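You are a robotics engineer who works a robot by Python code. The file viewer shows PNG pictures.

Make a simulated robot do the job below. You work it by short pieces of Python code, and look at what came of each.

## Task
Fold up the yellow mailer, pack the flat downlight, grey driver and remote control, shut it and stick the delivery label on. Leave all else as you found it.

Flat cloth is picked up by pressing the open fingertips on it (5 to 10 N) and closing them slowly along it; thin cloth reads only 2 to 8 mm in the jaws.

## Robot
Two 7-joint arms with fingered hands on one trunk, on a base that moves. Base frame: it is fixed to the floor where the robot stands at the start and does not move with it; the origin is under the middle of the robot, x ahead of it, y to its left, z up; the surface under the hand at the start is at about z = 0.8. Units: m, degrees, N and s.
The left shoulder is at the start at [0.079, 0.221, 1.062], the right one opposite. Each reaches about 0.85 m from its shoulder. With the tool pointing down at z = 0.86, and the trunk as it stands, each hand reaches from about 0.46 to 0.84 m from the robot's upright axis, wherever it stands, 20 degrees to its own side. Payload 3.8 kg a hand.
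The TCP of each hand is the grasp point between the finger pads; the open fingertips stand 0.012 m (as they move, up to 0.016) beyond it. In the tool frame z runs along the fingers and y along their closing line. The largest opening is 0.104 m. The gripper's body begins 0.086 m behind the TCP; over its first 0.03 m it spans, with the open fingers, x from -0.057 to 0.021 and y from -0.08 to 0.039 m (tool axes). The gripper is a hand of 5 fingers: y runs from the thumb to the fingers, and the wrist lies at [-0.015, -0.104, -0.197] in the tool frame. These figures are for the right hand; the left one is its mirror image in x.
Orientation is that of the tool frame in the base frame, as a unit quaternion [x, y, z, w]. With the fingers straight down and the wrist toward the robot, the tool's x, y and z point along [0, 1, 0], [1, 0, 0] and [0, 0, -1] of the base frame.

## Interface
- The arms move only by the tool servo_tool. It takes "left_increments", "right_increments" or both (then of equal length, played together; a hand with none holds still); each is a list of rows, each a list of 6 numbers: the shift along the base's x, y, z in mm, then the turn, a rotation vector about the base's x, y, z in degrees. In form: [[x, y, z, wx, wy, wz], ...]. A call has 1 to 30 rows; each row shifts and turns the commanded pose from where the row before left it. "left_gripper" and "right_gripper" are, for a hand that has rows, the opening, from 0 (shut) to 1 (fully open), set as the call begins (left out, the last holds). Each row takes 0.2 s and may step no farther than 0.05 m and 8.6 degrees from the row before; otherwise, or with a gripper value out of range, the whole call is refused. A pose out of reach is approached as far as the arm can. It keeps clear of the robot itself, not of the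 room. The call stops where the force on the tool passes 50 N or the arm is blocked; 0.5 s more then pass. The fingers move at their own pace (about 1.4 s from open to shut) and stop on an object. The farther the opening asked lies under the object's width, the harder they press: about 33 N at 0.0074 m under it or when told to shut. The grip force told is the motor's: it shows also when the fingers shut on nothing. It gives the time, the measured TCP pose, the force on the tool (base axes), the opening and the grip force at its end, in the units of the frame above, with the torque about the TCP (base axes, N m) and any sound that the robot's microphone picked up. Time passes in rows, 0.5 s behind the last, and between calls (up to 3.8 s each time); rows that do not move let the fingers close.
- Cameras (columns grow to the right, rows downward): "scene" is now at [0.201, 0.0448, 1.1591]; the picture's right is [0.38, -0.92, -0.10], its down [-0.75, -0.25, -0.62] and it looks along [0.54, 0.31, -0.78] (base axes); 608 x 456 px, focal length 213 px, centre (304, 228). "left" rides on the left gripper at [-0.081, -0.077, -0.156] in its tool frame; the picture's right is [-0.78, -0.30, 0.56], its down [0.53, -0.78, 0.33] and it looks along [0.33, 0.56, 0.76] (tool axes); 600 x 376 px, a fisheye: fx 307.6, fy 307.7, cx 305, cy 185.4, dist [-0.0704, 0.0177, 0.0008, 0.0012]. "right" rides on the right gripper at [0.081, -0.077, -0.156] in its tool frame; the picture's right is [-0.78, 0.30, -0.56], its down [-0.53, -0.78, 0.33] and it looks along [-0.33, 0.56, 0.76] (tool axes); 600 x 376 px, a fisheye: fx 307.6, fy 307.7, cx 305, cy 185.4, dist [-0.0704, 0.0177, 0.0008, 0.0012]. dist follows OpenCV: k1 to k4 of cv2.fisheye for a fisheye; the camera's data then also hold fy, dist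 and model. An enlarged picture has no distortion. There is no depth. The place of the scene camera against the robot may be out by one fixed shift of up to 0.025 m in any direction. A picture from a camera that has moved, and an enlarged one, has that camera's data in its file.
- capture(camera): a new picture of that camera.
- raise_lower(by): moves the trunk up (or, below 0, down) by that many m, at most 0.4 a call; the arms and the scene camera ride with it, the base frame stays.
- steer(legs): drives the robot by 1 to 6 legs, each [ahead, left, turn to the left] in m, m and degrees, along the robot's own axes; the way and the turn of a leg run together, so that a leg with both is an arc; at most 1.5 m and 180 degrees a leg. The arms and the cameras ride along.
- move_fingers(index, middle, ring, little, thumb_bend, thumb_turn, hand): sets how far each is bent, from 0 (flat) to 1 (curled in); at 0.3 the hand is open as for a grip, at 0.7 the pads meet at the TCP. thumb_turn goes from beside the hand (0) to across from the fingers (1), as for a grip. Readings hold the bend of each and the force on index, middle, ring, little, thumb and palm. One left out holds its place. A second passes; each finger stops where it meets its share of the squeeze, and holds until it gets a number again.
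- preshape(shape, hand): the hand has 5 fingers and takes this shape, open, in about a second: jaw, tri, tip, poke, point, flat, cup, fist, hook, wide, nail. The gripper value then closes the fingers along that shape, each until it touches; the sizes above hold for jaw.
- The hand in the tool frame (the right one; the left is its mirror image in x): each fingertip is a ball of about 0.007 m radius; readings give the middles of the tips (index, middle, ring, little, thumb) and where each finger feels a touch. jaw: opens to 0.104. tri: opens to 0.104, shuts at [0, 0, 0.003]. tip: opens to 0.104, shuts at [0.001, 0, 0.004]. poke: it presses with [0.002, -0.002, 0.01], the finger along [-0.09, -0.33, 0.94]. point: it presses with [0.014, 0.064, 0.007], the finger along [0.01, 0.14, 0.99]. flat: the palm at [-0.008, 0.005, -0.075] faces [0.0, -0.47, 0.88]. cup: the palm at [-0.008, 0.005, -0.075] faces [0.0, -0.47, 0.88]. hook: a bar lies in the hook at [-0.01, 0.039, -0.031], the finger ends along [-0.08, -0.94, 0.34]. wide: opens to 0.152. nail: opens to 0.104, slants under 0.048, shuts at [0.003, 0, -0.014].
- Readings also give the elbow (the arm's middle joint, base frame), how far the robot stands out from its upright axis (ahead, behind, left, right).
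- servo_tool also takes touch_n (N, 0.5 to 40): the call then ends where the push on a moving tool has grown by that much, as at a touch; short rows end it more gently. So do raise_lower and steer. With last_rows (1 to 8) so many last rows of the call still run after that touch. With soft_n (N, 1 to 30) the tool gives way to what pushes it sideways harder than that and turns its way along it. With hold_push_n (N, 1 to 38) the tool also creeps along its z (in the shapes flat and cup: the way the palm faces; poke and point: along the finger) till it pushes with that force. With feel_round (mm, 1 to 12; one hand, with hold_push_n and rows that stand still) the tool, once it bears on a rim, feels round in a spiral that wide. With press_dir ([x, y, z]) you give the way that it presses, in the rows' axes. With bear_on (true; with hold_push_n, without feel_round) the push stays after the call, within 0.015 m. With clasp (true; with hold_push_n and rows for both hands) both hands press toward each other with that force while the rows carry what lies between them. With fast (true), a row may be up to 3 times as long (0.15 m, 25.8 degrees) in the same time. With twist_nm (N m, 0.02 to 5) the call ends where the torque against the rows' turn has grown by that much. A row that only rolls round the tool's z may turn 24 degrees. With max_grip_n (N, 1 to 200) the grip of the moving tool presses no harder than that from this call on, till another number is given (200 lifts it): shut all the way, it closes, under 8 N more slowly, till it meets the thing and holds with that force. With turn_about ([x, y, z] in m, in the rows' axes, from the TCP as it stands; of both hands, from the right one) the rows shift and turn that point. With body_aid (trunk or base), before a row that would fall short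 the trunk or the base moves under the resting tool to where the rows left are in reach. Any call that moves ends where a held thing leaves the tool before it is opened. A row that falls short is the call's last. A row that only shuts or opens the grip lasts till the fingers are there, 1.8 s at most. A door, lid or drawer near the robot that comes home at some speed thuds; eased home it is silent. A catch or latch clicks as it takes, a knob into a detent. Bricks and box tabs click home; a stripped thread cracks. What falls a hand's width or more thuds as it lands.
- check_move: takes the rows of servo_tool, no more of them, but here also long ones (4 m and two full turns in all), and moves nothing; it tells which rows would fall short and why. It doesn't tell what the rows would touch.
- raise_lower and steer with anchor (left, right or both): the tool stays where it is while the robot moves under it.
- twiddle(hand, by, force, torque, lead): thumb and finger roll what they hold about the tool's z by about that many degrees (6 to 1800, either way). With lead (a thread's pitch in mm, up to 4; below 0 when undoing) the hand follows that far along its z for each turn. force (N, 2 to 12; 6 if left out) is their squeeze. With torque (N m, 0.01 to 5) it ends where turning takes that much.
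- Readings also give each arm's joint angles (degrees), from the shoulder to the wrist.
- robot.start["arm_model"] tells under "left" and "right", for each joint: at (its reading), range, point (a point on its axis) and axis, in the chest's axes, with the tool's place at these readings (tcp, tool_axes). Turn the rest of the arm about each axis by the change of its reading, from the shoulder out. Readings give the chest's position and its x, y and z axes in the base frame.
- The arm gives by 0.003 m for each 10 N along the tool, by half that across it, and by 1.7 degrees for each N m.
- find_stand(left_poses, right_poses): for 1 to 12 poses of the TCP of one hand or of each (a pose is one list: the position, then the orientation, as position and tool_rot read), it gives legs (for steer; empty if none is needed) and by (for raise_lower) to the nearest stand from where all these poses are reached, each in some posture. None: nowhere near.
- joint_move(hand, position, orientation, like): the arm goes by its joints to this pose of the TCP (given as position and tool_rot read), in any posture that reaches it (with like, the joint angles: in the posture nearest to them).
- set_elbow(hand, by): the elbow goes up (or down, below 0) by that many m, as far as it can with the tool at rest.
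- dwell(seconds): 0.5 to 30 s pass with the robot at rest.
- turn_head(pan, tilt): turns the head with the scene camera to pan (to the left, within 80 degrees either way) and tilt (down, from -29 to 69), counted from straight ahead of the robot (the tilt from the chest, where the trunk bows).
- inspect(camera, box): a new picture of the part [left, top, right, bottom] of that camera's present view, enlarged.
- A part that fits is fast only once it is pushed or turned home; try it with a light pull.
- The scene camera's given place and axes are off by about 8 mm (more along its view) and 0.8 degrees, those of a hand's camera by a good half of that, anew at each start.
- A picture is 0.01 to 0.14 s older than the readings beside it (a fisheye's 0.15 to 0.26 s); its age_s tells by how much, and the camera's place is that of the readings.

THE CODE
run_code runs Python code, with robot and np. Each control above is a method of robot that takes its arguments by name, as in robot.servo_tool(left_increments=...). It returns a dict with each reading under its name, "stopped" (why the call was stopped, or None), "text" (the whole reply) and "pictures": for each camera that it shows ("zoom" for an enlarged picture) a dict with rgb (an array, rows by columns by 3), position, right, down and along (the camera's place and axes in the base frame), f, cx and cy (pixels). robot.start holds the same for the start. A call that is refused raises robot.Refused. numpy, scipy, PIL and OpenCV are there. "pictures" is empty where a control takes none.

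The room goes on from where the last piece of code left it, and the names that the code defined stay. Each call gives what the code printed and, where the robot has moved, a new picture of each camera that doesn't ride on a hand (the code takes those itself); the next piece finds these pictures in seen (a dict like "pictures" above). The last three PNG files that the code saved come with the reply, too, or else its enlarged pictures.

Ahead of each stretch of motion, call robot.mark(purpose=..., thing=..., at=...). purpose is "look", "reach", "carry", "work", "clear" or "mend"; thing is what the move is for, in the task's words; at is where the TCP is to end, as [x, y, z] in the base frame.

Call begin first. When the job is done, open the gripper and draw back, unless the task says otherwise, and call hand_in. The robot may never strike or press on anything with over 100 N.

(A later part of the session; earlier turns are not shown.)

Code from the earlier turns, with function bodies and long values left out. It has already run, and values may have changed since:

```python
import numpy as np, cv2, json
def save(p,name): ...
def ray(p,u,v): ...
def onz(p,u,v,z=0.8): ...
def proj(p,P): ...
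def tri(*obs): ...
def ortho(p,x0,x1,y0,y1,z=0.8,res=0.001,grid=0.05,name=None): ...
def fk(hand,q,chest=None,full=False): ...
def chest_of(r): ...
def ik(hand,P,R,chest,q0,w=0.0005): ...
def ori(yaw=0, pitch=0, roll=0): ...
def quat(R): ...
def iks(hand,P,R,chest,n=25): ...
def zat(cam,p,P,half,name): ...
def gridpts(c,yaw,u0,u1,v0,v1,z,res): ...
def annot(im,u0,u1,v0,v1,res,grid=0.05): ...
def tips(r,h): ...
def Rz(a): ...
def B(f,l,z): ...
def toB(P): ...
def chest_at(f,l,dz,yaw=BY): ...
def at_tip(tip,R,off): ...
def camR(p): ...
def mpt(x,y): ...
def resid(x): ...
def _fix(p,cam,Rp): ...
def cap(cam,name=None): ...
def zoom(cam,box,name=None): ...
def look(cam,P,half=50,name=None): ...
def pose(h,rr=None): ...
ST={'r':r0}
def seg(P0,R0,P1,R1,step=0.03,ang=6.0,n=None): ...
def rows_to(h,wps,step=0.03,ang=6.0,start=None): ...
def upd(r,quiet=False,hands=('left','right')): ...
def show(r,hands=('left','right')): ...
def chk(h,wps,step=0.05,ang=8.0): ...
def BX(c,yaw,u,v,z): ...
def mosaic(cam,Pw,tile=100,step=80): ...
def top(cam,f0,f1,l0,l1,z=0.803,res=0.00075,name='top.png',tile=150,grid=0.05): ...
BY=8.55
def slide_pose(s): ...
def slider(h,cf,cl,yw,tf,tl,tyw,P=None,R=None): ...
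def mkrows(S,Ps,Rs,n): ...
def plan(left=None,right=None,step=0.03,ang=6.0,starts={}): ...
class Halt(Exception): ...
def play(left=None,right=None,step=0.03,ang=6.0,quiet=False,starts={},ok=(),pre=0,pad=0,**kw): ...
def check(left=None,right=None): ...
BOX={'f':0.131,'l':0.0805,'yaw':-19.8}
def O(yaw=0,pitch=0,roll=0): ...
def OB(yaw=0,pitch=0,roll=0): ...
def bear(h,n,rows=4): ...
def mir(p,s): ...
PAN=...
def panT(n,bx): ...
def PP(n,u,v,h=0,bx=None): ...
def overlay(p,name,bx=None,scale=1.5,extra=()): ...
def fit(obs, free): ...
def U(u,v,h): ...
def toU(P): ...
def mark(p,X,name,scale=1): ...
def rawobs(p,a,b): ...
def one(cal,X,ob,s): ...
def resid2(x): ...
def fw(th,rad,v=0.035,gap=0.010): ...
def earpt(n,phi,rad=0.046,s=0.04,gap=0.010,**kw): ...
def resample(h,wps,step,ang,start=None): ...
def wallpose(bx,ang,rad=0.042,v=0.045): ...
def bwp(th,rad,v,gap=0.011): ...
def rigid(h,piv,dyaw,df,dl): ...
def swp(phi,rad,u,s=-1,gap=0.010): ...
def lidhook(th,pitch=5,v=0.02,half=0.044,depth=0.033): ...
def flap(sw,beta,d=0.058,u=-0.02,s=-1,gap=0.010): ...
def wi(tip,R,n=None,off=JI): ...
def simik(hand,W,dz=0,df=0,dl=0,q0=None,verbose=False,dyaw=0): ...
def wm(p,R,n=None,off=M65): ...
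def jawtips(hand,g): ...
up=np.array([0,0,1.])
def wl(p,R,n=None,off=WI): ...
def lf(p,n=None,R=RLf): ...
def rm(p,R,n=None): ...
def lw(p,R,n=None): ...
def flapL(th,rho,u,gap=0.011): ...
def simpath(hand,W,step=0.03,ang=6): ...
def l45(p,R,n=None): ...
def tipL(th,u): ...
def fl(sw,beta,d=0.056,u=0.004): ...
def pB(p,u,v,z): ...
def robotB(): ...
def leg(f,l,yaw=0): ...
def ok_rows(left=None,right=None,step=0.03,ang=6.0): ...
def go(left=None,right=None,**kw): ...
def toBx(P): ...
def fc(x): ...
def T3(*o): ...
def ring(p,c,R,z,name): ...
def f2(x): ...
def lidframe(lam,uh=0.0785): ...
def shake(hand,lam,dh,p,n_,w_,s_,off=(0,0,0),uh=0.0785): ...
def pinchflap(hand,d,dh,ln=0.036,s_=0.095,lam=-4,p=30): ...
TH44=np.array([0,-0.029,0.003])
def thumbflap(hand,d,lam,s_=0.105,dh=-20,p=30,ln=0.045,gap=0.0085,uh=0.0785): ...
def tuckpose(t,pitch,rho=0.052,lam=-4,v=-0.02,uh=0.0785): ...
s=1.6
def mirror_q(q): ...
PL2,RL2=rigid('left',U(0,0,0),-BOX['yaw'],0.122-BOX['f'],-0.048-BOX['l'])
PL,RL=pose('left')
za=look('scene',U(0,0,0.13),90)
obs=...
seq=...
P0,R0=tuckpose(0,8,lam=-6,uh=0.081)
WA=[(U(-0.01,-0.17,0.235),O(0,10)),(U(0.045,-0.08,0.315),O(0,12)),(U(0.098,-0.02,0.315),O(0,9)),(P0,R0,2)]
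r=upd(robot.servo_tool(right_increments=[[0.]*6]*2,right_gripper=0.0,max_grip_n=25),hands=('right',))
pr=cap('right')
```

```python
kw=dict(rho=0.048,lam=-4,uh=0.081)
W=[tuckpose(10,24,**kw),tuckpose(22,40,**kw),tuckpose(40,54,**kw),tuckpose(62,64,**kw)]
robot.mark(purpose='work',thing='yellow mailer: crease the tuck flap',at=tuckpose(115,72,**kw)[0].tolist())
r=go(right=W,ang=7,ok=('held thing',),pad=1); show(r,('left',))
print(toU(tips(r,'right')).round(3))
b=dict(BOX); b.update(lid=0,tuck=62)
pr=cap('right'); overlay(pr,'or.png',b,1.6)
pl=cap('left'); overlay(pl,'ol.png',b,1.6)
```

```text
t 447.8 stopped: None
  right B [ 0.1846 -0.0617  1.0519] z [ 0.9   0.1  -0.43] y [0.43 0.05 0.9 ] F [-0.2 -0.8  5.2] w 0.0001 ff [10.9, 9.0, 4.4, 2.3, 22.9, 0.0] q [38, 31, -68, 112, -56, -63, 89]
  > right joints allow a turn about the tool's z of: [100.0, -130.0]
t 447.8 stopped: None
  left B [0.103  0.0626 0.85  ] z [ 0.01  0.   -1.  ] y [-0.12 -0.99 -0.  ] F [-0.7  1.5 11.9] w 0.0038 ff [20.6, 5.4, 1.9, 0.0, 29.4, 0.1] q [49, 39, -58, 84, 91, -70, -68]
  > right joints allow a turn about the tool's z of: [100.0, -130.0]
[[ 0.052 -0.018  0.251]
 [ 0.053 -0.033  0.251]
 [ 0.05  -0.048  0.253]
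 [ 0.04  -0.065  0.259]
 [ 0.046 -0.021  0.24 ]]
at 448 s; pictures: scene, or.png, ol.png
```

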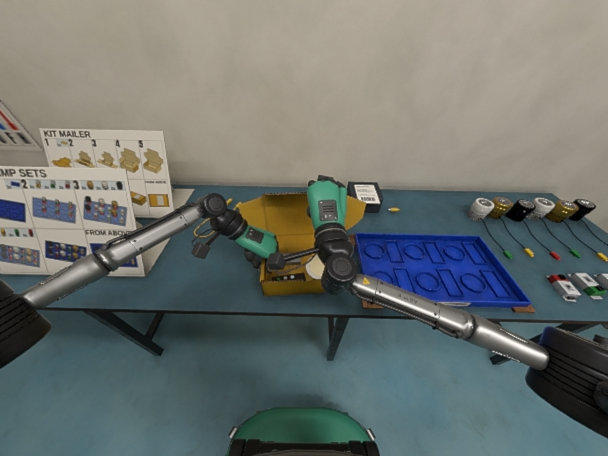

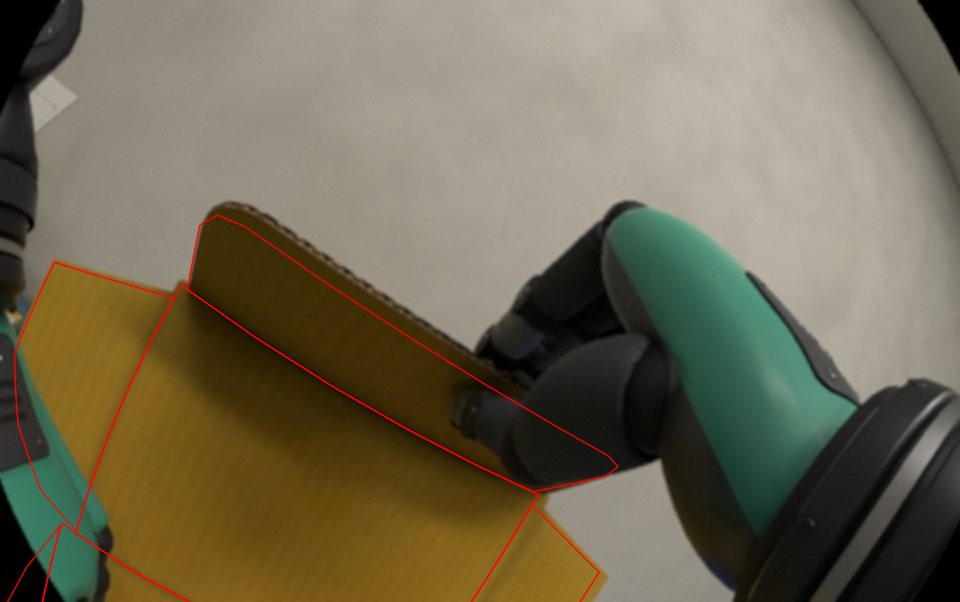

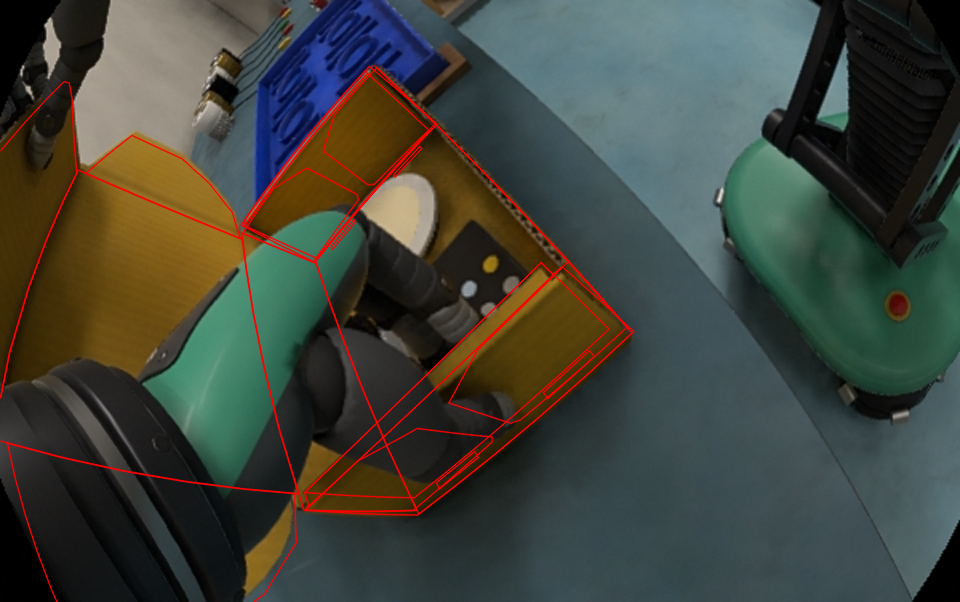

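```python
print(PAN)
show(ST['r'])
print(robot.start['arm_model']['right'])
p=cap('scene','s.png'); BOX['tuck']=58; overlay(p,'o.png',scale=2)
cap('right','r.png');
```

```text
{'base': (None, None, None, [(-0.0745, 0.1155), (0.0745, 0.1155), (0.0745, -0.1155), (-0.0745, -0.1155)]), 'fw': ('base', (-0.0745, 0), (0, 1, 0), [(-0.0745, 0.113), (-0.149, 0.113), (-0.149, -0.113), (-0.0745, -0.113)]), 'bw': ('base', (0.0745, 0), (0, -1, 0), [(0.0745, 0.113), (0.148, 0.113), (0.148, -0.113), (0.0745, -0.113)]), 'lid': ('bw', (0.148, 0), (0, -1, 0), [(0.148, 0.104), (0.2927, 0.104), (0.2927, -0.104), (0.148, -0.104)]), 'tuck': ('lid', (0.2927, 0), (0, -1, 0), [(0.2927, 0.1), (0.345, 0.1), (0.357, 0.094), (0.361, 0.083), (0.361, -0.083), (0.357, -0.094), (0.345, -0.1), (0.2927, -0.1)]), 'feL': ('fw', (0, 0.113), (1, 0, 0), [(-0.0775, 0.113), (-0.0775, 0.179), (-0.0815, 0.1825), (-0.131, 0.1825), (-0.1445, 0.157), (-0.147, 0.113)]), 'beL': ('bw', (0, 0.113), (1, 0, 0), [(0.0775, 0.113), (0.0775, 0.179), (0.0815, 0.1825), (0.131, 0.1825), (0.1445, 0.157), (0.147, 0.113)]), 'swL': ('base', (0, 0.1155), (1, 0, 0), [(-0.0755, 0.1155), (-0.0755, 0.192), (0.0755, 0.192), (0.0755, 0.1155)]), 'stL': ('swL', (0, 0.192), (1, 0, 0), [(-0.0715, 0.192), (-0.0712, 0.199), (0.0712, 0.199), (0.0715, 0.192)]), 'iwL': ('stL', (0, 0.199), (1, 0, 0), [(-0.0712, 0.199), (-0.068, 0.27), (0.068, 0.27), (0.0712, 0.199)]), 'dfL': ('lid', (0, 0.104), (1, 0, 0), [(0.15, 0.104), (0.158, 0.13), (0.182, 0.154), (0.212, 0.17), (0.263, 0.17), (0.286, 0.104)]), 'feR': ('fw', (0, -0.113), (-1, 0, 0), [(-0.0775, -0.113), (-0.0775, -0.179), (-0.0815, -0.1825), (-0.131, -0.1825), (-0.1445, -0.157), (-0.147, -0.113)]), 'beR': ('bw', (0, -0.113), (-1, 0, 0), [(0.0775, -0.113), (0.0775, -0.179), (0.0815, -0.1825), (0.131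, -0.1825), (0.1445, -0.157), (0.147, -0.113)]), 'swR': ('base', (0, -0.1155), (-1, 0, 0), [(-0.0755, -0.1155), (-0.0755, -0.192), (0.0755, -0.192), (0.0755, -0.1155)]), 'stR': ('swR', (0, -0.192), (-1, 0, 0), [(-0.0715, -0.192), (-0.0712, -0.199), (0.0712, -0.199), (0.0715, -0.192)]), 'iwR': ('stR', (0, -0.199), (-1, 0, 0), [(-0.0712, -0.199), (-0.068, -0.27), (0.068, -0.27), (0.0712, -0.199)]), 'dfR': ('lid', (0, -0.104), (-1, 0, 0), [(0.15, -0.104), (0.158, -0.13), (0.182, -0.154), (0.212, -0.17), (0.263, -0.17), (0.286, -0.104)])}
t 447.8 stopped: None
  left B [0.103  0.0626 0.85  ] z [ 0.01  0.   -1.  ] y [-0.12 -0.99 -0.  ] F [-0.7  1.5 11.9] w 0.0038 ff [20.6, 5.4, 1.9, 0.0, 29.4, 0.1] q [49, 39, -58, 84, 91, -70, -68]
  right B [ 0.1846 -0.0617  1.0519] z [ 0.9   0.1  -0.43] y [0.43 0.05 0.9 ] F [-0.2 -0.8  5.2] w 0.0001 ff [10.9, 9.0, 4.4, 2.3, 22.9, 0.0] q [38, 31, -68, 112, -56, -63, 89]
  > right joints allow a turn about the tool's z of: [100.0, -130.0]
{'at': [118.87, 11.07, -68.41, 119.34, -102.0, 114.81, -78.53], 'range': [[-66.0, 170.0], [-23.0, 147.0], [-147.0, 147.0], [2.0, 144.0], [-164.0, 164.0], [-115.0, 115.0], [-172.0, 172.0]], 'point': [[0.0397, -0.1522, 0.0002], [0.0397, -0.2212, 0.0002], [0.115, -0.2381, 0.0417], [0.29, -0.2503, 0.1507], [0.2657, -0.1487, 0.1818], [0.1676, 0.0497, 0.2094], [0.2104, 0.0497, 0.1749]], 'axis': [[0.0, -1.0, -0.0001], [0.4831, 0.0001, -0.8756], [0.8593, -0.1921, 0.4741], [-0.5111, -0.3612, 0.78], [-0.4398, 0.8895, 0.1238], [-0.6162, -0.1986, -0.7622], [0.7776, 0.0001, -0.6287]], 'slides': [False, False, False, False, False, False, False], 'tcp': [0.3168, 0.0647, 0.0434], 'tool_axes': [[0.0001, 1.0, 0.0003], [0.9701, -0.0002, 0.2427], [0.2427, 0.0003, -0.9701]]}
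at 448 s; pictures: s.png, o.png, r.png
```

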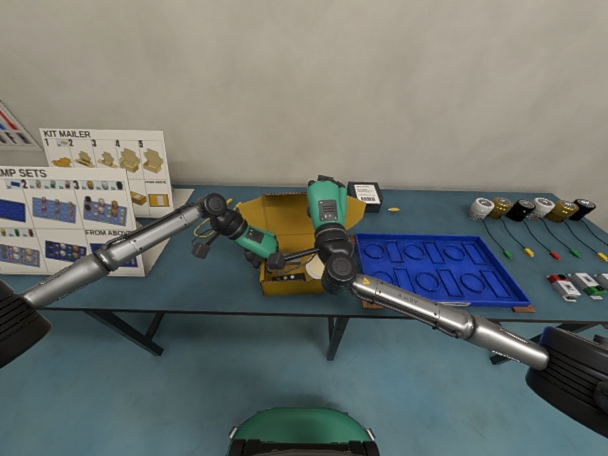

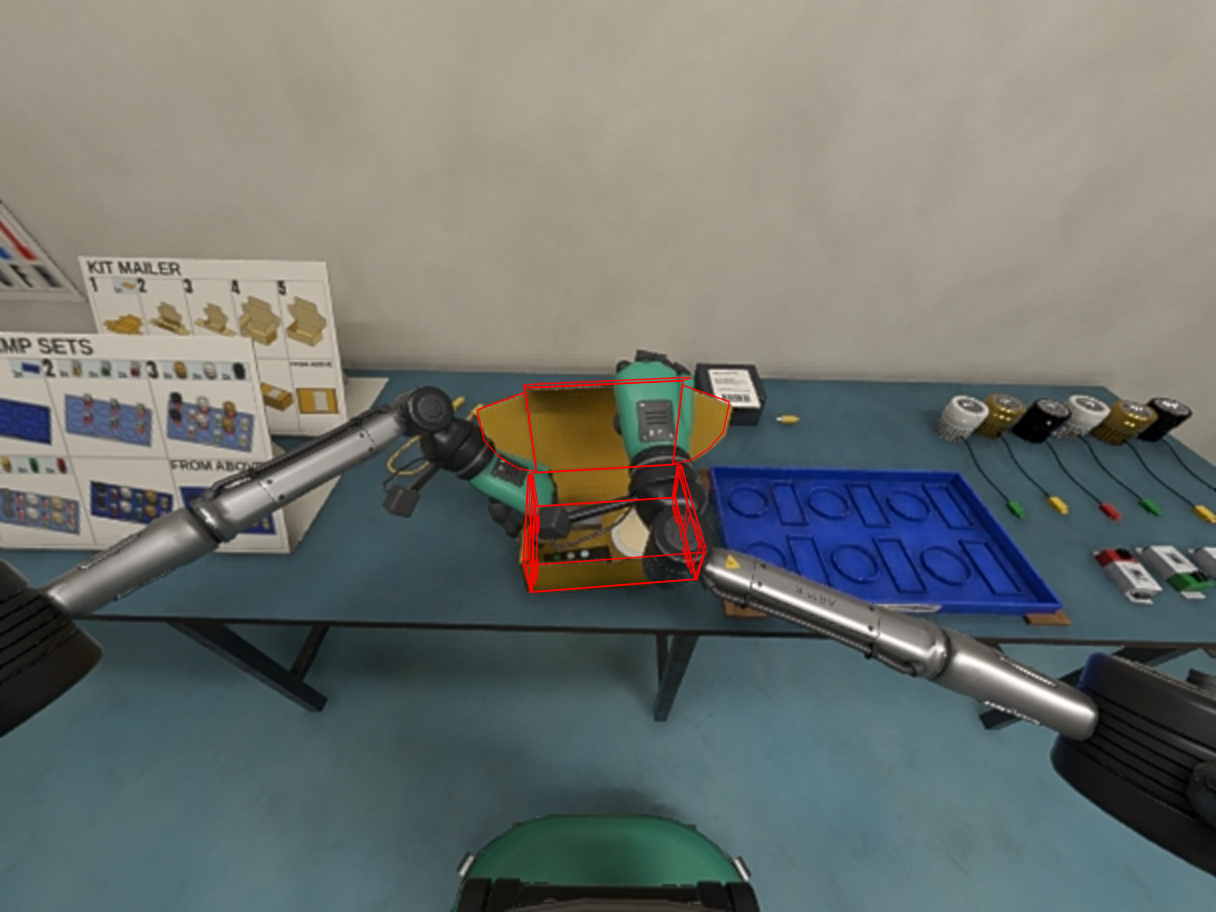

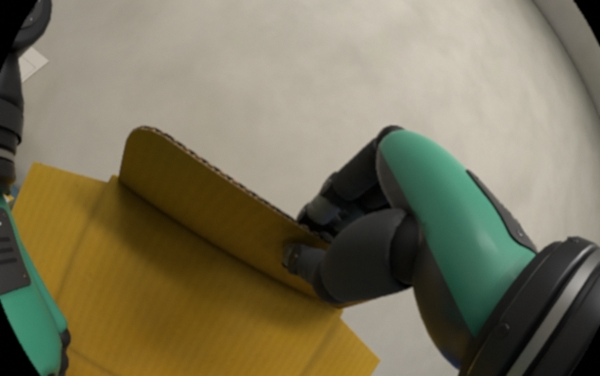

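```python
W=[tuckpose(t,p_,**kw) for t,p_ in ((72,66),(82,69),(94,72))]
simik('right',simpath('right',W,0.01,3),verbose=True)
robot.mark(purpose='work',thing='tuck flap of the yellow mailer',at=[float(x) for x in W[-1][0]])
r=go(right=W,step=0.008,ang=3,pad=1)
show(r)
p=cap('right'); BOX['tuck']=90; overlay(p,'r.png')
```

```text
[[ 38  31 -69 111 -58 -63  91   0   0]
 [ 37  31 -70 110 -62 -63  94   0   0]
 [ 36  31 -71 108 -67 -64  98   0   0]
 [ 36  30 -72 105 -72 -65 102   0   0]]
t 449.5 stopped: None
  right B [ 0.1764 -0.0615  1.0246] z [ 0.95  0.09 -0.29] y [0.29 0.03 0.96] F [ 0.6 -2.4 10. ] w 0.0001 ff [15.1, 14.1, 4.2, 0.0, 23.3, 0.1] q [36, 30, -72, 105, -73, -65, 103]
  > right joints allow a turn about the tool's z of: [110.0, -320.0]
t 449.5 stopped: None
  left B [0.1029 0.0626 0.85  ] z [ 0.01  0.   -1.  ] y [-0.12 -0.99 -0.  ] F [ 0.6  1.7 11.6] w 0.0033 ff [20.9, 5.6, 2.0, 0.1, 29.5, 0.0] q [49, 39, -58, 84, 91, -70, -68]
  right B [ 0.1764 -0.0615  1.0246] z [ 0.95  0.09 -0.29] y [0.29 0.03 0.96] F [ 0.6 -2.4 10. ] w 0.0001 ff [15.1, 14.1, 4.2, 0.0, 23.3, 0.1] q [36, 30, -72, 105, -73, -65, 103]
  > right joints allow a turn about the tool's z of: [110.0, -320.0]
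at 450 s; pictures: scene, r.png
```

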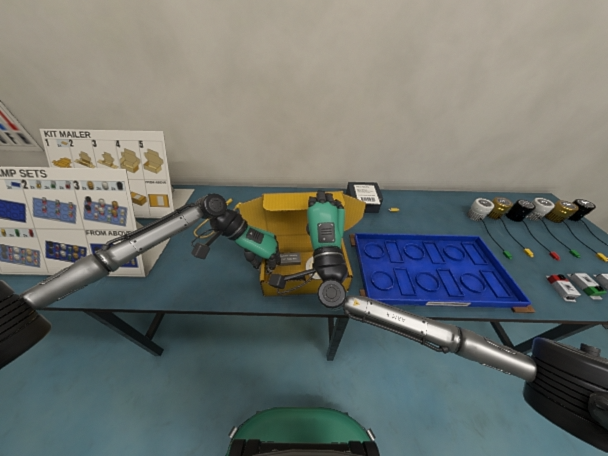

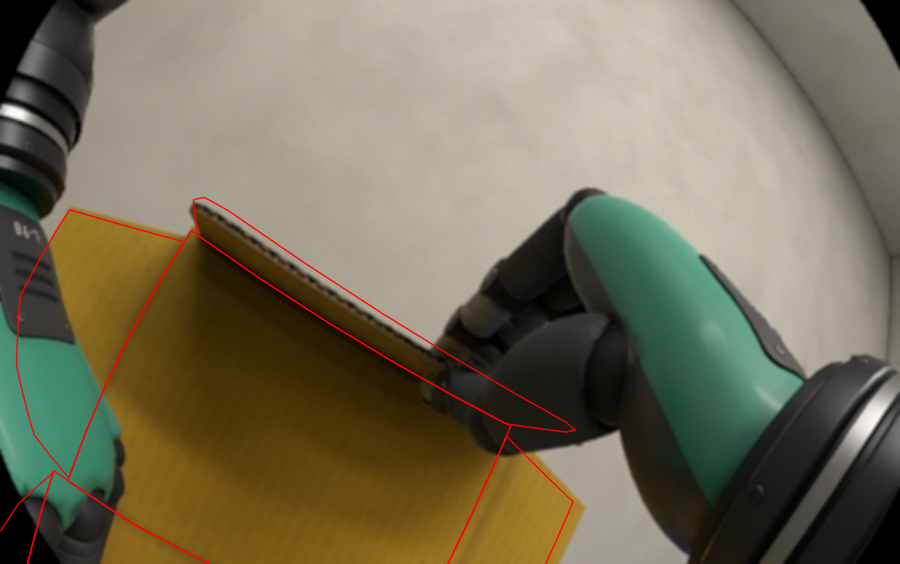

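```python
W=[tuckpose(t,p_,**kw) for t,p_ in ((104,78),(114,84))]
o=simik('right',simpath('right',W,0.01,3),verbose=True)
for P,R in W:
    print(toU(P).round(3), 'wrist',toU(P+R@np.array([-0.015,-0.104,-0.197])).round(3),'cam',toU(P+R@np.array([0.081,-0.077,-0.156])).round(3))
for h in ('left','right'):
    for a in ((0,0,0.09),(0,0),(30,42),(72,58)):
        P,R=pinchflap(h,*a); sx=1 if h=='right' else -1
        print(h,a,toU(P).round(3),'z',(R[:,2]@Rz(BY+BOX['yaw'])).round(2),'wrist',toU(P+R@np.array([-0.015*sx,-0.104,-0.197])).round(3),'cam',toU(P+R@np.array([0.081*sx,-0.077,-0.156])).round(3))
print(TH44)
print(ST['r']['text'])
```

```text
[[ 36  29 -74 102 -78 -66 107   0   0]
 [ 36  29 -75  98 -82 -68 111   0   0]
 [ 37  28 -76  95 -86 -69 115   0   0]
 [ 37  26 -77  91 -89 -71 118   0   0]]
[ 0.041 -0.02   0.209] wrist [-0.173 -0.035  0.148] cam [-0.128  0.061  0.166]
[ 0.043 -0.02   0.2  ] wrist [-0.164 -0.035  0.117] cam [-0.12   0.061  0.14 ]
left (0, 0, 0.09) [0.085 0.197 0.168] z [-0.03 -0.87 -0.5 ] wrist [-0.013  0.375  0.261] cam [0.019 0.291 0.321]
left (0, 0) [0.085 0.143 0.168] z [-0.03 -0.87 -0.5 ] wrist [-0.013  0.321  0.261] cam [0.019 0.237 0.321]
left (30, 42) [0.066 0.137 0.17 ] z [ 0.54 -0.64 -0.54] wrist [-0.124  0.2    0.269] cam [-0.044  0.156  0.326]
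left (72, 58) [0.049 0.117 0.171] z [ 0.7  -0.46 -0.55] wrist [-0.151  0.123  0.27 ] cam [-0.062  0.101  0.327]
right (0, 0, 0.09) [ 0.085 -0.197  0.168] z [-0.03  0.87 -0.5 ] wrist [-0.013 -0.375  0.261] cam [ 0.019 -0.291  0.321]
right (0, 0) [ 0.085 -0.143  0.168] z [-0.03  0.87 -0.5 ] wrist [-0.013 -0.321  0.261] cam [ 0.019 -0.237  0.321]
right (30, 42) [ 0.066 -0.137  0.17 ] z [ 0.54  0.64 -0.54] wrist [-0.124 -0.2    0.269] cam [-0.044 -0.156  0.326]
right (72, 58) [ 0.049 -0.117  0.171] z [ 0.7   0.46 -0.55] wrist [-0.151 -0.123  0.27 ] cam [-0.062 -0.101  0.327]
[ 0.    -0.029  0.003]
t: 449.5
left_position: [0.359, 0.0766, 0.85]
left_tool_rot: [1.0, 0.016, 0.005, -0.001]
left_force: [0.3, 1.8, 11.6]
left_still pressing with: 12
left_ft_torque: [0.02, -0.01, 0.13]
left_width: 0.0033
left_finger_force: 30.0
left_shape: wide
left_bend: [0.7, 0.71, 0.71, 0.72, 0.65, 1.0]
left_finger forces: [20.9, 5.6, 2.0, 0.1, 29.5, 0.0]
left_fingertips: [[-0.0049, 0.0063, 0.003], [0.0114, 0.0046, 0.0034], [0.0274, 0.0013, -0.0005], [0.0408, 0.0033, -0.0118], [0.0, -0.0118, 0.0016]]
left_touch: [[-0.0067, 0.0029, 0.0028], [0.0099, -0.0005, 0.0032], [0.0273, -0.0031, -0.0002], -, [0.0014, -0.0085, 0.002]]
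left_joint angles: [49.0, 39.4, -58.3, 84.3, 91.1, -69.9, -67.8]
left_elbow: [0.0657, 0.3102, 1.0821]
right_position: [0.4501, -0.0352, 1.0246]
right_tool_rot: [0.496, 0.633, 0.468, 0.366]
right_force: [1.0, -2.3, 10.0]
right_ft_torque: [-0.21, -0.38, -0.08]
right_width: 0.0001
right_finger_force: 24.8
right_shape: jaw
right_bend: [0.71, 0.71, 0.71, 0.72, 0.69, 1.0]
right_finger forces: [15.1, 14.1, 4.2, 0.0, 23.3, 0.1]
right_fingertips: [[0.0019, 0.0033, 0.0035], [-0.0131, 0.0052, 0.0044], [-0.0279, 0.0033, 0.0003], [-0.0419, 0.0033, -0.0134], [-0.0008, -0.0087, 0.0023]]
right_touch: [[0.0012, -0.0003, 0.0041], [-0.0164, 0.0015, 0.0089], [-0.0278, -0.0003, 0.0016], -, [-0.0013, -0.0054, -0.001]]
right_joint angles: [35.9, 29.9, -72.3, 104.6, -73.2, -65.3, 102.6]
right_elbow: [0.1485, -0.4132, 1.0173]
right joints allow a turn about the tool's z of: [110.0, -320.0]
trunk travel left (down, up): [-0.31, 0.146]
robot x, y, heading: [-0.0808, -0.101, 9.0]
stands out: [0.55, 0.38, 0.466, 0.411]
chest position: [-0.0961, -0.1061, 1.2403]
chest axes: [[0.987, 0.1512, -0.0553], [-0.1514, 0.9885, 0.0002], [0.0547, 0.0081, 0.9985]]
head pan, tilt: [0.0, 42.1]
at 450 s; pictures: none, as the robot has not moved
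```

```python
W=[tuckpose(t,p_,**kw) for t,p_ in ((104,78),(114,84))]
robot.mark(purpose='work',thing='tuck flap of the yellow mailer',at=[float(x) for x in W[-1][0]])
r=go(right=W,step=0.008,ang=3,pad=1)
show(r)
p=cap('right'); BOX['tuck']=112; overlay(p,'r.png')
```

```text
t 450.9 stopped: None
  right B [ 0.1789 -0.0603  1.005 ] z [ 0.99  0.1  -0.09] y [0.09 0.01 1.  ] F [-0.1  0.3 17.1] w 0.0001 ff [17.3, 20.0, 5.7, 0.0, 26.6, 0.1] q [36, 26, -76, 91, -91, -71, 118]
  > right joints allow a turn about the tool's z of: [120.0, -300.0]
t 450.9 stopped: None
  left B [0.1029 0.0625 0.85  ] z [ 0.01  0.   -1.  ] y [-0.12 -0.99 -0.  ] F [ 1.9  0.1 10.5] w 0.0033 ff [21.7, 5.5, 2.5, 0.0, 29.9, 0.0] q [49, 39, -58, 84, 91, -70, -68]
  right B [ 0.1789 -0.0603  1.005 ] z [ 0.99  0.1  -0.09] y [0.09 0.01 1.  ] F [-0.1  0.3 17.1] w 0.0001 ff [17.3, 20.0, 5.7, 0.0, 26.6, 0.1] q [36, 26, -76, 91, -91, -71, 118]
  > right joints allow a turn about the tool's z of: [120.0, -300.0]
at 451 s; pictures: scene, r.png
```

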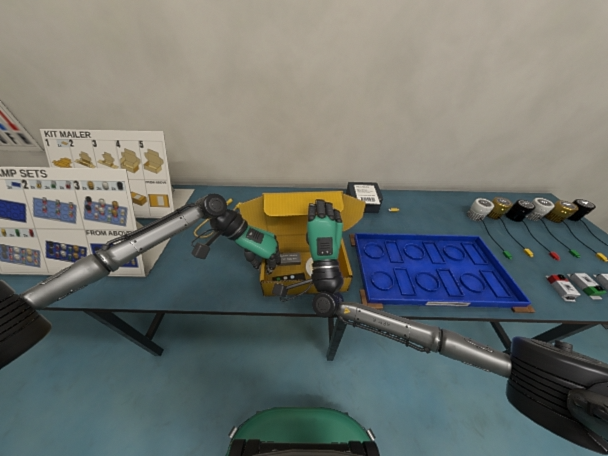

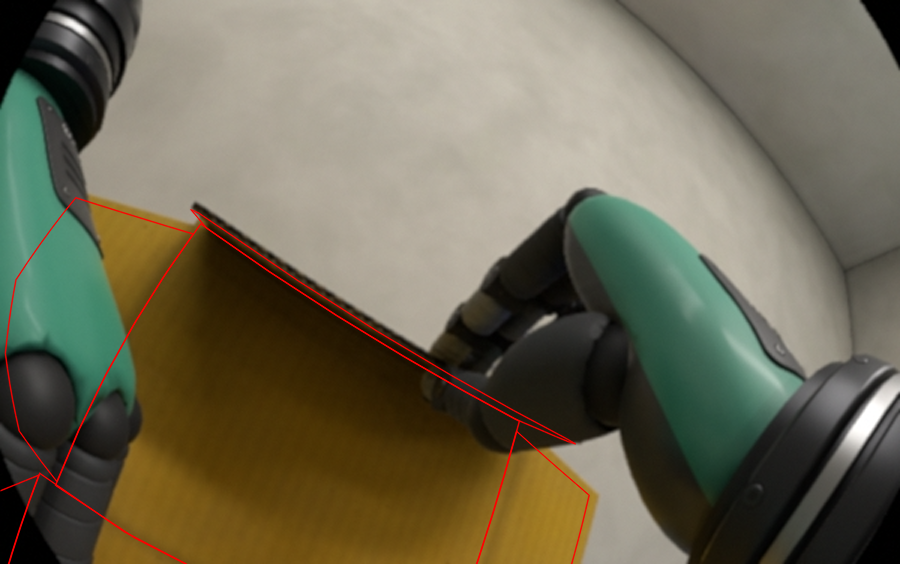

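```python
W0=[tuckpose(92,78,**kw),(U(-0.015,-0.04,0.232),O(0,66))]
o=simik('right',simpath('right',W0),verbose=True)
qa=o[-1,:7]
G=pinchflap('right',0,0,0.095)
o2=simik('right',[G],q0=[40,45,-36,80,100,-45,15],verbose=True); qb=o2[-1,:7]
```

```text
[[ 36  28 -75  98 -84 -68 112   0   0]
 [ 35  31 -73 105 -77 -66 105   0   0]
 [ 33  35 -72 114 -70 -67  99   0   0]
 [ 32  39 -71 122 -64 -68  93   0   0]]
[[ 43  41 -34  69 106 -53   7   0   0]]
at 451 s; pictures: none, as the robot has not moved
```

```python
ch=chest_of(ST['r']); Rb=Rz(BY+BOX['yaw'])
def desc(P,R,sx=1):
    return f"{toU(P).round(3)} z {(R[:,2]@Rb).round(2)} y {(R[:,1]@Rb).round(2)} wrist {toU(P+R@np.array([-0.015*sx,-0.104,-0.197])).round(3)} cam {toU(P+R@np.array([0.081*sx,-0.077,-0.156])).round(3)}"
for t in np.linspace(0,1,9):
    q=qa+(qb-qa)*t; P,R=fk('right',q,ch); print(q.round(0).astype(int),desc(P,R))
print()
W=W0+[G]
o=simik('right',simpath('right',W),verbose=True)
for P,R in simpath('right',W)[::2]: print(desc(P,R))
```

```text
[ 32  39 -71 122 -64 -68  93] [-0.015 -0.04   0.232] z [ 0.91  0.   -0.41] y [ 0.41 -0.    0.91] wrist [-0.237 -0.055  0.217] cam [-0.189  0.041  0.225]
[ 33  39 -67 115 -42 -66  82] [ 0.024 -0.09   0.159] z [ 0.74 -0.13 -0.66] y [0.66 0.01 0.75] wrist [-0.192 -0.08   0.212] cam [-0.135  0.01   0.196]
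[ 35  40 -62 108 -21 -64  71] [ 0.041 -0.136  0.098] z [ 0.51 -0.19 -0.84] y [ 0.85 -0.03  0.52] wrist [-0.15  -0.111  0.211] cam [-0.094 -0.025  0.177]
[ 36  40 -57 102   0 -62  61] [ 0.041 -0.169  0.053] z [ 0.26 -0.14 -0.96] y [ 0.96 -0.08  0.27] wrist [-0.112 -0.148  0.215] cam [-0.064 -0.061  0.172]
[ 37  40 -53  95  21 -61  50] [ 0.035 -0.185  0.029] z [ 0.04 -0.   -1.  ] y [ 0.99 -0.11  0.04] wrist [-0.079 -0.189  0.221] cam [-0.04  -0.096  0.182]
[ 39  40 -48  89  43 -59  39] [ 0.032 -0.187  0.029] z [-0.11  0.21 -0.97] y [ 0.99 -0.08 -0.12] wrist [-0.052 -0.234  0.23 ] cam [-0.019 -0.134  0.206]
[ 40  41 -43  82  64 -57  29] [ 0.039 -0.183  0.053] z [-0.17  0.45 -0.88] y [ 0.98 -0.03 -0.2 ] wrist [-0.031 -0.282  0.241] cam [-0.001 -0.178  0.241]
[ 41  41 -38  75  85 -55  18] [ 0.058 -0.184  0.101] z [-0.14  0.68 -0.72] y [ 0.98  0.01 -0.18] wrist [-0.018 -0.331  0.251] cam [ 0.013 -0.232  0.282]
[ 43  41 -34  69 106 -53   7] [ 0.085 -0.202  0.168] z [-0.03  0.87 -0.5 ] y [ 1.    0.   -0.07] wrist [-0.013 -0.38   0.261] cam [ 0.019 -0.296  0.321]

[[  36   29  -74   99  -82  -67  110    0    0]
 [  34   33  -73  109  -74  -66  102    0    0]
 [  33   38  -72  119  -66  -67   95    0    0]
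 [  33   41  -70  123  -59  -66   94    0    0]
 [  33   45  -68  124  -52  -62   97    0    0]
 [  34   48  -66  125  -45  -58   99    0    0]
 [  35   51  -64  125  -38  -54  102    0    0]
 [  36   54  -63  124  -31  -49  104    0    0]
 [  38   56  -62  123  -24  -43  105    0    0]
 [  40   59  -61  121  -16  -37  106    0    0]
 [  43   61  -62  118   -8  -31  105    0    0]
 [  48   63  -65  115    2  -25  104    0    0]
 [  55   64  -72  110   14  -18  100    0    0]
 [  67   65  -84  105   27  -11   95    0    0]
 [  87   63 -108  100   35   -1   99    0    0]
 [ 100   58 -125   93   34    9  111    0    0]
 [ 104   53 -134   86   32   19  121    0    0]
 [ 105   48 -138   78   31   28  130    0    0]
 [ 102   44 -140   69   30   38  137    0    0]]
[ 0.041 -0.02   0.216] z [ 0.98 -0.   -0.19] y [0.19 0.   0.98] wrist [-0.173 -0.035  0.151] cam [-0.127  0.061  0.17 ]
[-0.007 -0.037  0.23 ] z [ 0.93  0.   -0.38] y [0.38 0.   0.93] wrist [-0.229 -0.052  0.208] cam [-0.18   0.044  0.218]
[-0.004 -0.057  0.225] z [ 0.86  0.1  -0.51] y [ 0.51 -0.06  0.86] wrist [-0.225 -0.086  0.234] cam [-0.182  0.012  0.247]
[ 0.009 -0.078  0.217] z [ 0.77  0.23 -0.6 ] y [ 0.63 -0.12  0.76] wrist [-0.207 -0.125  0.253] cam [-0.168 -0.026  0.271]
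[ 0.021 -0.099  0.209] z [ 0.66  0.36 -0.67] y [ 0.74 -0.15  0.65] wrist [-0.183 -0.167  0.267] cam [-0.149 -0.068  0.292]
[ 0.034 -0.119  0.201] z [ 0.53  0.48 -0.7 ] y [ 0.84 -0.17  0.52] wrist [-0.155 -0.21   0.277] cam [-0.124 -0.112  0.31 ]
[ 0.047 -0.14   0.193] z [ 0.39  0.6  -0.7 ] y [ 0.91 -0.16  0.38] wrist [-0.123 -0.254  0.282] cam [-0.094 -0.158  0.322]
[ 0.06  -0.16   0.185] z [ 0.25  0.71 -0.66] y [ 0.97 -0.13  0.23] wrist [-0.088 -0.297  0.281] cam [-0.059 -0.205  0.328]
[ 0.072 -0.181  0.176] z [ 0.1  0.8 -0.6] y [ 0.99 -0.07  0.08] wrist [-0.051 -0.339  0.274] cam [-0.022 -0.251  0.328]
[ 0.085 -0.202  0.168] z [-0.03  0.87 -0.5 ] y [ 1.    0.   -0.07] wrist [-0.013 -0.38   0.261] cam [ 0.019 -0.296  0.321]
at 451 s; pictures: none, as the robot has not moved
```

```python
WR=W0+[(U(-0.02,-0.125,0.185),O(0,32)),(U(0.0,-0.195,0.15),O(0,4,10)),(U(0.05,-0.215,0.155),O(0,-3,40)),G]
o=simik('right',simpath('right',WR),verbose=True)
PL,RL=pose('left'); print(desc(PL,RL,-1))
GL=pinchflap('left',0,0,0.095)
WL=[(PL+np.array([0,0,0.05]),RL),(U(-0.01,0.18,0.135),O(-55,0,0)@np.eye(3)),(U(0.045,0.215,0.155),O(0,-3,-35)),GL]
o=simik('left',simpath('left',WL),verbose=True)
for P,R in simpath('left',WL)[::2]: print(desc(P,R,-1))
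```

```text
[[ 36  29 -74  99 -82 -67 110   0   0]
 [ 34  33 -73 109 -74 -66 102   0   0]
 [ 33  38 -72 119 -66 -67  94   0   0]
 [ 32  42 -70 124 -57 -67  90   0   0]
 [ 33  45 -69 127 -48 -67  87   0   0]
 [ 34  48 -67 129 -39 -66  84   0   0]
 [ 35  51 -65 131 -29 -66  82   0   0]
 [ 37  53 -64 131 -19 -65  79   0   0]
 [ 39  56 -62 131  -9 -65  76   0   0]
 [ 41  58 -61 130   1 -62  73   0   0]
 [ 43  60 -60 127  12 -59  70   0   0]
 [ 46  61 -59 124  23 -57  65   0   0]
 [ 48  62 -58 120  34 -56  60   0   0]
 [ 50  62 -58 115  44 -55  53   0   0]
 [ 50  62 -57 110  53 -52  48   0   0]
 [ 50  61 -55 105  62 -48  42   0   0]
 [ 49  60 -54 100  72 -46  35   0   0]
 [ 48  59 -52  94  82 -45  27   0   0]
 [ 47  56 -49  88  91 -46  19   0   0]
 [ 47  53 -46  83  98 -48  14   0   0]
 [ 46  50 -44  78 103 -48  11   0   0]
 [ 46  47 -42  73 108 -49   9   0   0]
 [ 45  44 -40  69 112 -51   6   0   0]]
[-0.021  0.111  0.047] z [ 0.01 -0.   -1.  ] y [-0.22 -0.98 -0.  ] wrist [0.014 0.21  0.244] cam [-0.085  0.204  0.202]
[[ 51  41 -57  87  92 -72 -65   0   0]
 [ 52  42 -56  90  92 -73 -62   0   0]
 [ 51  45 -55  93  91 -70 -56   0   0]
 [ 50  48 -55  96  90 -67 -50   0   0]
 [ 49  50 -54  99  88 -65 -44   0   0]
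 [ 48  53 -53 102  86 -62 -37   0   0]
 [ 47  55 -52 104  84 -60 -31   0   0]
 [ 46  58 -52 107  81 -58 -24   0   0]
 [ 45  60 -51 109  77 -57 -16   0   0]
 [ 45  62 -51 111  75 -56  -9   0   0]
 [ 44  62 -50 110  76 -54  -5   0   0]
 [ 43  63 -49 109  76 -53  -1   0   0]
 [ 42  63 -48 108  77 -51   3   0   0]
 [ 41  64 -47 108  77 -50   8   0   0]
 [ 40  64 -46 107  78 -48  13   0   0]
 [ 40  65 -45 107  78 -47  17   0   0]
 [ 39  65 -45 106  77 -45  23   0   0]
 [ 38  66 -44 106  77 -44  28   0   0]
 [ 37  66 -44 106  76 -43  34   0   0]
 [ 36  67 -43 106  75 -42  40   0   0]
 [ 35  67 -42 105  76 -40  43   0   0]
 [ 34  65 -41 101  84 -37  39   0   0]
 [ 32  63 -38  98  91 -36  33   0   0]
 [ 30  60 -35  94  98 -35  28   0   0]
 [ 29  56 -32  90 105 -36  22   0   0]]
[-0.021  0.111  0.076] z [ 0.01 -0.   -1.  ] y [-0.22 -0.98 -0.  ] wrist [0.014 0.21  0.273] cam [-0.085  0.204  0.231]
[-0.019  0.122  0.103] z [ 0.01 -0.   -1.  ] y [-0.09 -1.   -0.  ] wrist [0.003 0.225 0.3  ] cam [-0.095  0.206  0.258]
[-0.016  0.139  0.112] z [ 0.01  0.   -1.  ] y [ 0.12 -0.99  0.  ] wrist [-0.015  0.244  0.309] cam [-0.107  0.206  0.268]
[-0.014  0.156  0.122] z [ 0.  0. -1.] y [ 0.32 -0.95  0.  ] wrist [-0.033  0.259  0.319] cam [-0.116  0.203  0.277]
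[-0.011  0.173  0.131] z [ 0.  0. -1.] y [ 0.5  -0.87  0.  ] wrist [-0.051  0.27   0.328] cam [-0.12   0.199  0.287]
[-0.004  0.184  0.137] z [-0.03 -0.06 -1.  ] y [ 0.65 -0.76  0.02] wrist [-0.054  0.284  0.33 ] cam [-0.11   0.199  0.296]
[0.006 0.19  0.141] z [-0.08 -0.17 -0.98] y [ 0.77 -0.64  0.05] wrist [-0.05   0.3    0.327] cam [-0.093  0.204  0.305]
[0.016 0.197 0.144] z [-0.1  -0.28 -0.96] y [ 0.87 -0.49  0.05] wrist [-0.047  0.315  0.323] cam [-0.075  0.211  0.313]
[0.026 0.203 0.148] z [-0.1  -0.39 -0.92] y [ 0.94 -0.34  0.04] wrist [-0.047  0.327  0.319] cam [-0.056  0.22   0.321]
[0.036 0.21  0.152] z [-0.08 -0.49 -0.87] y [ 0.99 -0.17  0.  ] wrist [-0.047  0.337  0.315] cam [-0.038  0.23   0.327]
[0.048 0.214 0.156] z [-0.05 -0.6  -0.8 ] y [ 1.   -0.03 -0.04] wrist [-0.046  0.347  0.309] cam [-0.021  0.244  0.333]
[0.066 0.208 0.162] z [-0.05 -0.75 -0.66] y [ 1.   -0.01 -0.06] wrist [-0.029  0.366  0.287] cam [-0.     0.271  0.33 ]
[0.085 0.202 0.168] z [-0.03 -0.87 -0.5 ] y [ 1.    0.   -0.07] wrist [-0.013  0.38   0.261] cam [0.019 0.296 0.321]
at 451 s; pictures: none, as the robot has not moved
```

```python
W=W0+[WR[2]]
robot.mark(purpose='clear',thing='tuck flap of the yellow mailer',at=[float(x) for x in W[-1][0]])
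r=go(right=W,step=0.022,ang=6,right_gripper=0.32,pre=1,pad=1)
p=cap('scene'); BOX['tuck']=55; 
z=look('scene',U(0.03,0,0.12),75); overlay(z,'z.png',scale=1.5)
pr=cap('right'); overlay(pr,'r.png')
```

```text
t 453.9 stopped: None
  right B [ 0.1787 -0.0618  1.0117] z [ 0.99  0.1  -0.06] y [0.06 0.01 1.  ] F [-0.5 -0.5  2.9] w 0.0347 ff [0.8, 0.6, 0.6, 0.0, 0.1, 0.0] q [37, 26, -76, 91, -92, -72, 118]
  > right hand out of reach, approached as far as the arm can: row 1 (row 1: the arm can't take that pose from this posture; short by 0.0 m and 4.0 degrees)
  > right joints allow a turn about the tool's z of: [110.0, -290.0]
at 454 s; pictures: scene, z.png, r.png
```

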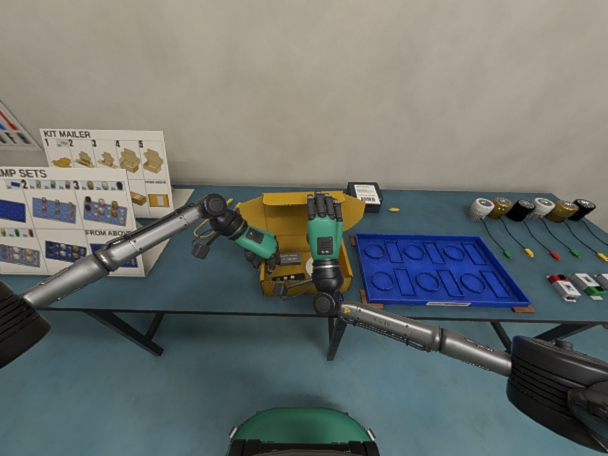

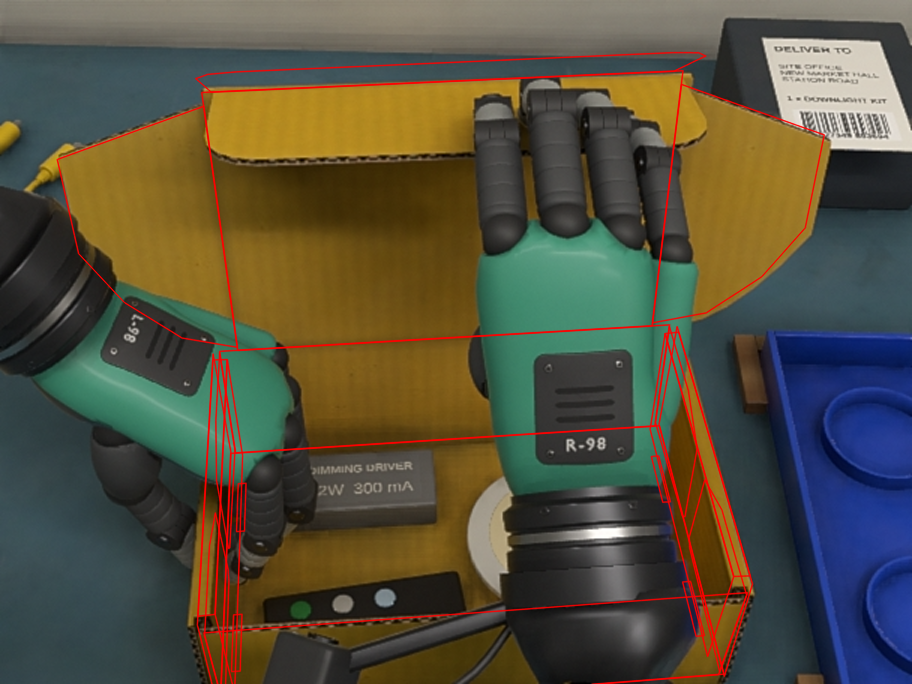

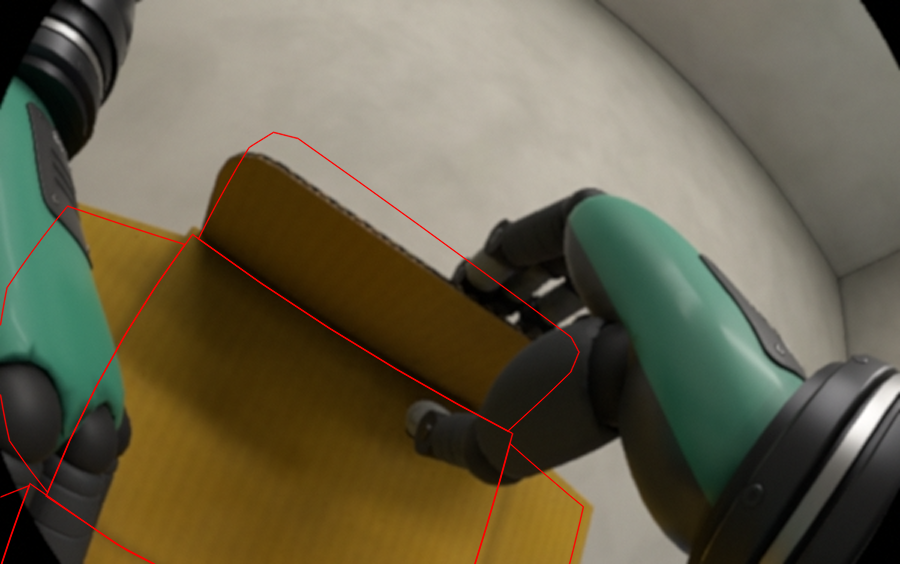

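```python
W=[(U(0.03,-0.022,0.222),O(0,78)),W0[1],WR[2]]
robot.mark(purpose='clear',thing='tuck flap of the yellow mailer',at=[float(x) for x in W[-1][0]])
r=go(right=W,step=0.022,ang=6,pad=1)
z=look('scene',U(0.03,0,0.12),75); overlay(z,'z.png',scale=1.5)
pr=cap('right'); overlay(pr,'r.png')
```

```text
t 456.4 stopped: None
  right B [ 0.1291 -0.1731  0.972 ] z [ 0.53  0.05 -0.85] y [0.84 0.09 0.53] F [-0.3 -0.2  0.7] w 0.0336 ff [0.0, 0.0, 0.0, 0.2, 0.0, 0.0] q [35, 55, -60, 130, -11, -63, 75]
  > right joints allow a turn about the tool's z of: [100.0, -60.0]
at 456 s; pictures: scene, z.png, r.png
```

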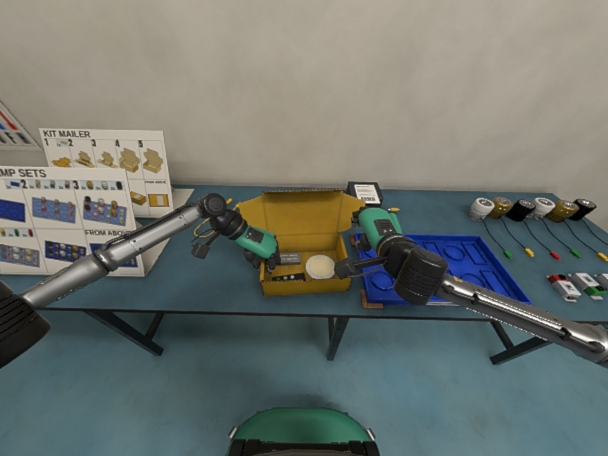

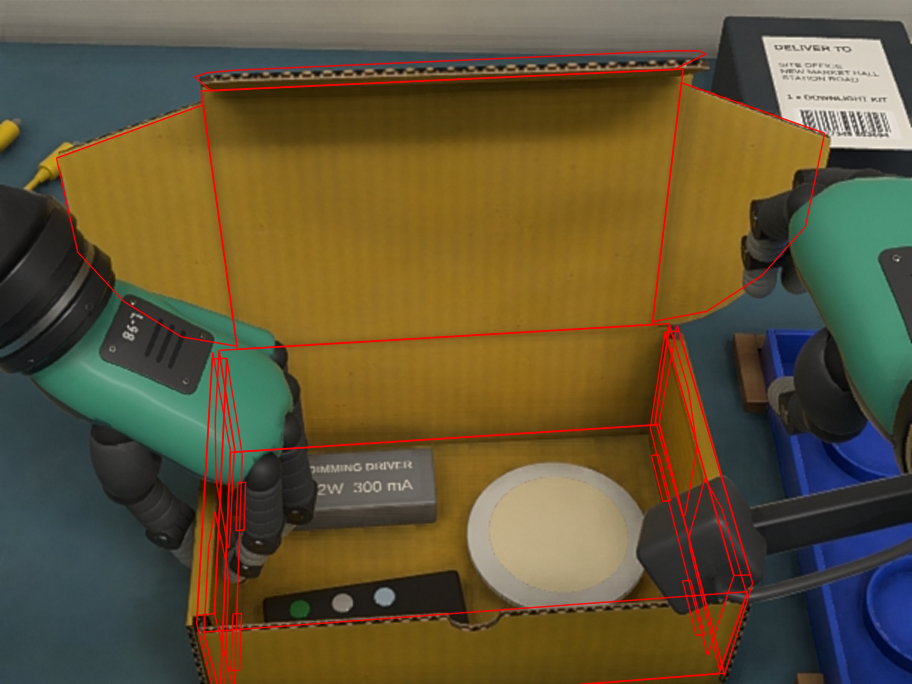

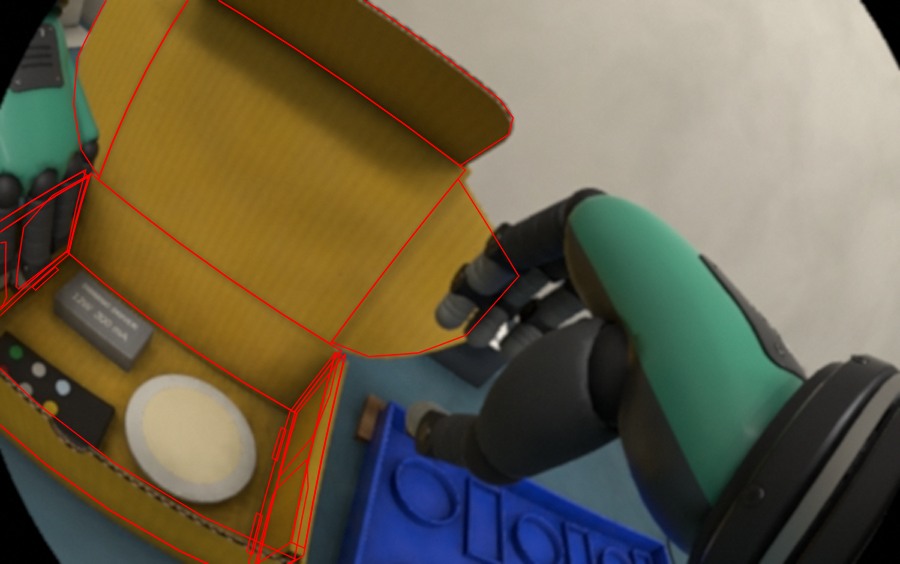

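```python
PL,RL=pose('left')
G=pinchflap('right',0,0,0.095); GL=pinchflap('left',0,0,0.095)
WL=[(PL+np.array([0,0,0.002]),RL,2),(PL+np.array([0,0,0.055]),RL),(U(-0.01,0.18,0.14),O(-55,0,0)),(U(0.045,0.215,0.155),O(0,-3,-35)),GL]
PR,RR=pose('right')
WR2=[(U(0.0,-0.195,0.15),O(0,4,10)),(U(0.05,-0.215,0.155),O(0,-3,40)),G]
robot.mark(purpose='reach',thing='dust flaps of the yellow mailer',at=[float(x) for x in G[0]])
r=go(left=WL,right=WR2,step=0.03,ang=7.5,left_gripper=0.23,right_gripper=0.34,pad=2)
z=look('scene',U(0.03,0,0.12),85); overlay(z,'z.png',scale=1.5)
pr=cap('right'); overlay(pr,'r.png'); pl=cap('left'); overlay(pl,'l.png')
```

```text
t 462.2 stopped: None
  left B [0.197  0.1654 0.9651] z [ 0.05 -0.87 -0.5 ] y [ 0.99  0.09 -0.07] F [ 0.4  0.4 -0.2] w 0.0357 ff [0.0, 0.1, 0.1, 0.0, 0.1, 0.0] q [29, 58, -35, 90, 108, -34, 19]
  right B [ 0.2407 -0.2377  0.9712] z [-0.13  0.86 -0.5 ] y [ 0.99  0.1  -0.07] F [ 0.4 -0.5 -0.3] w 0.0357 ff [0.0, 0.1, 0.0, 0.0, 0.0, 0.0] q [46, 45, -41, 69, 113, -50, 6]
  > left joints allow a turn about the tool's z of: [80.0, -140.0]
  > right joints allow a turn about the tool's z of: [100.0, -50.0]
at 462 s; pictures: scene, z.png, r.png, l.png
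```

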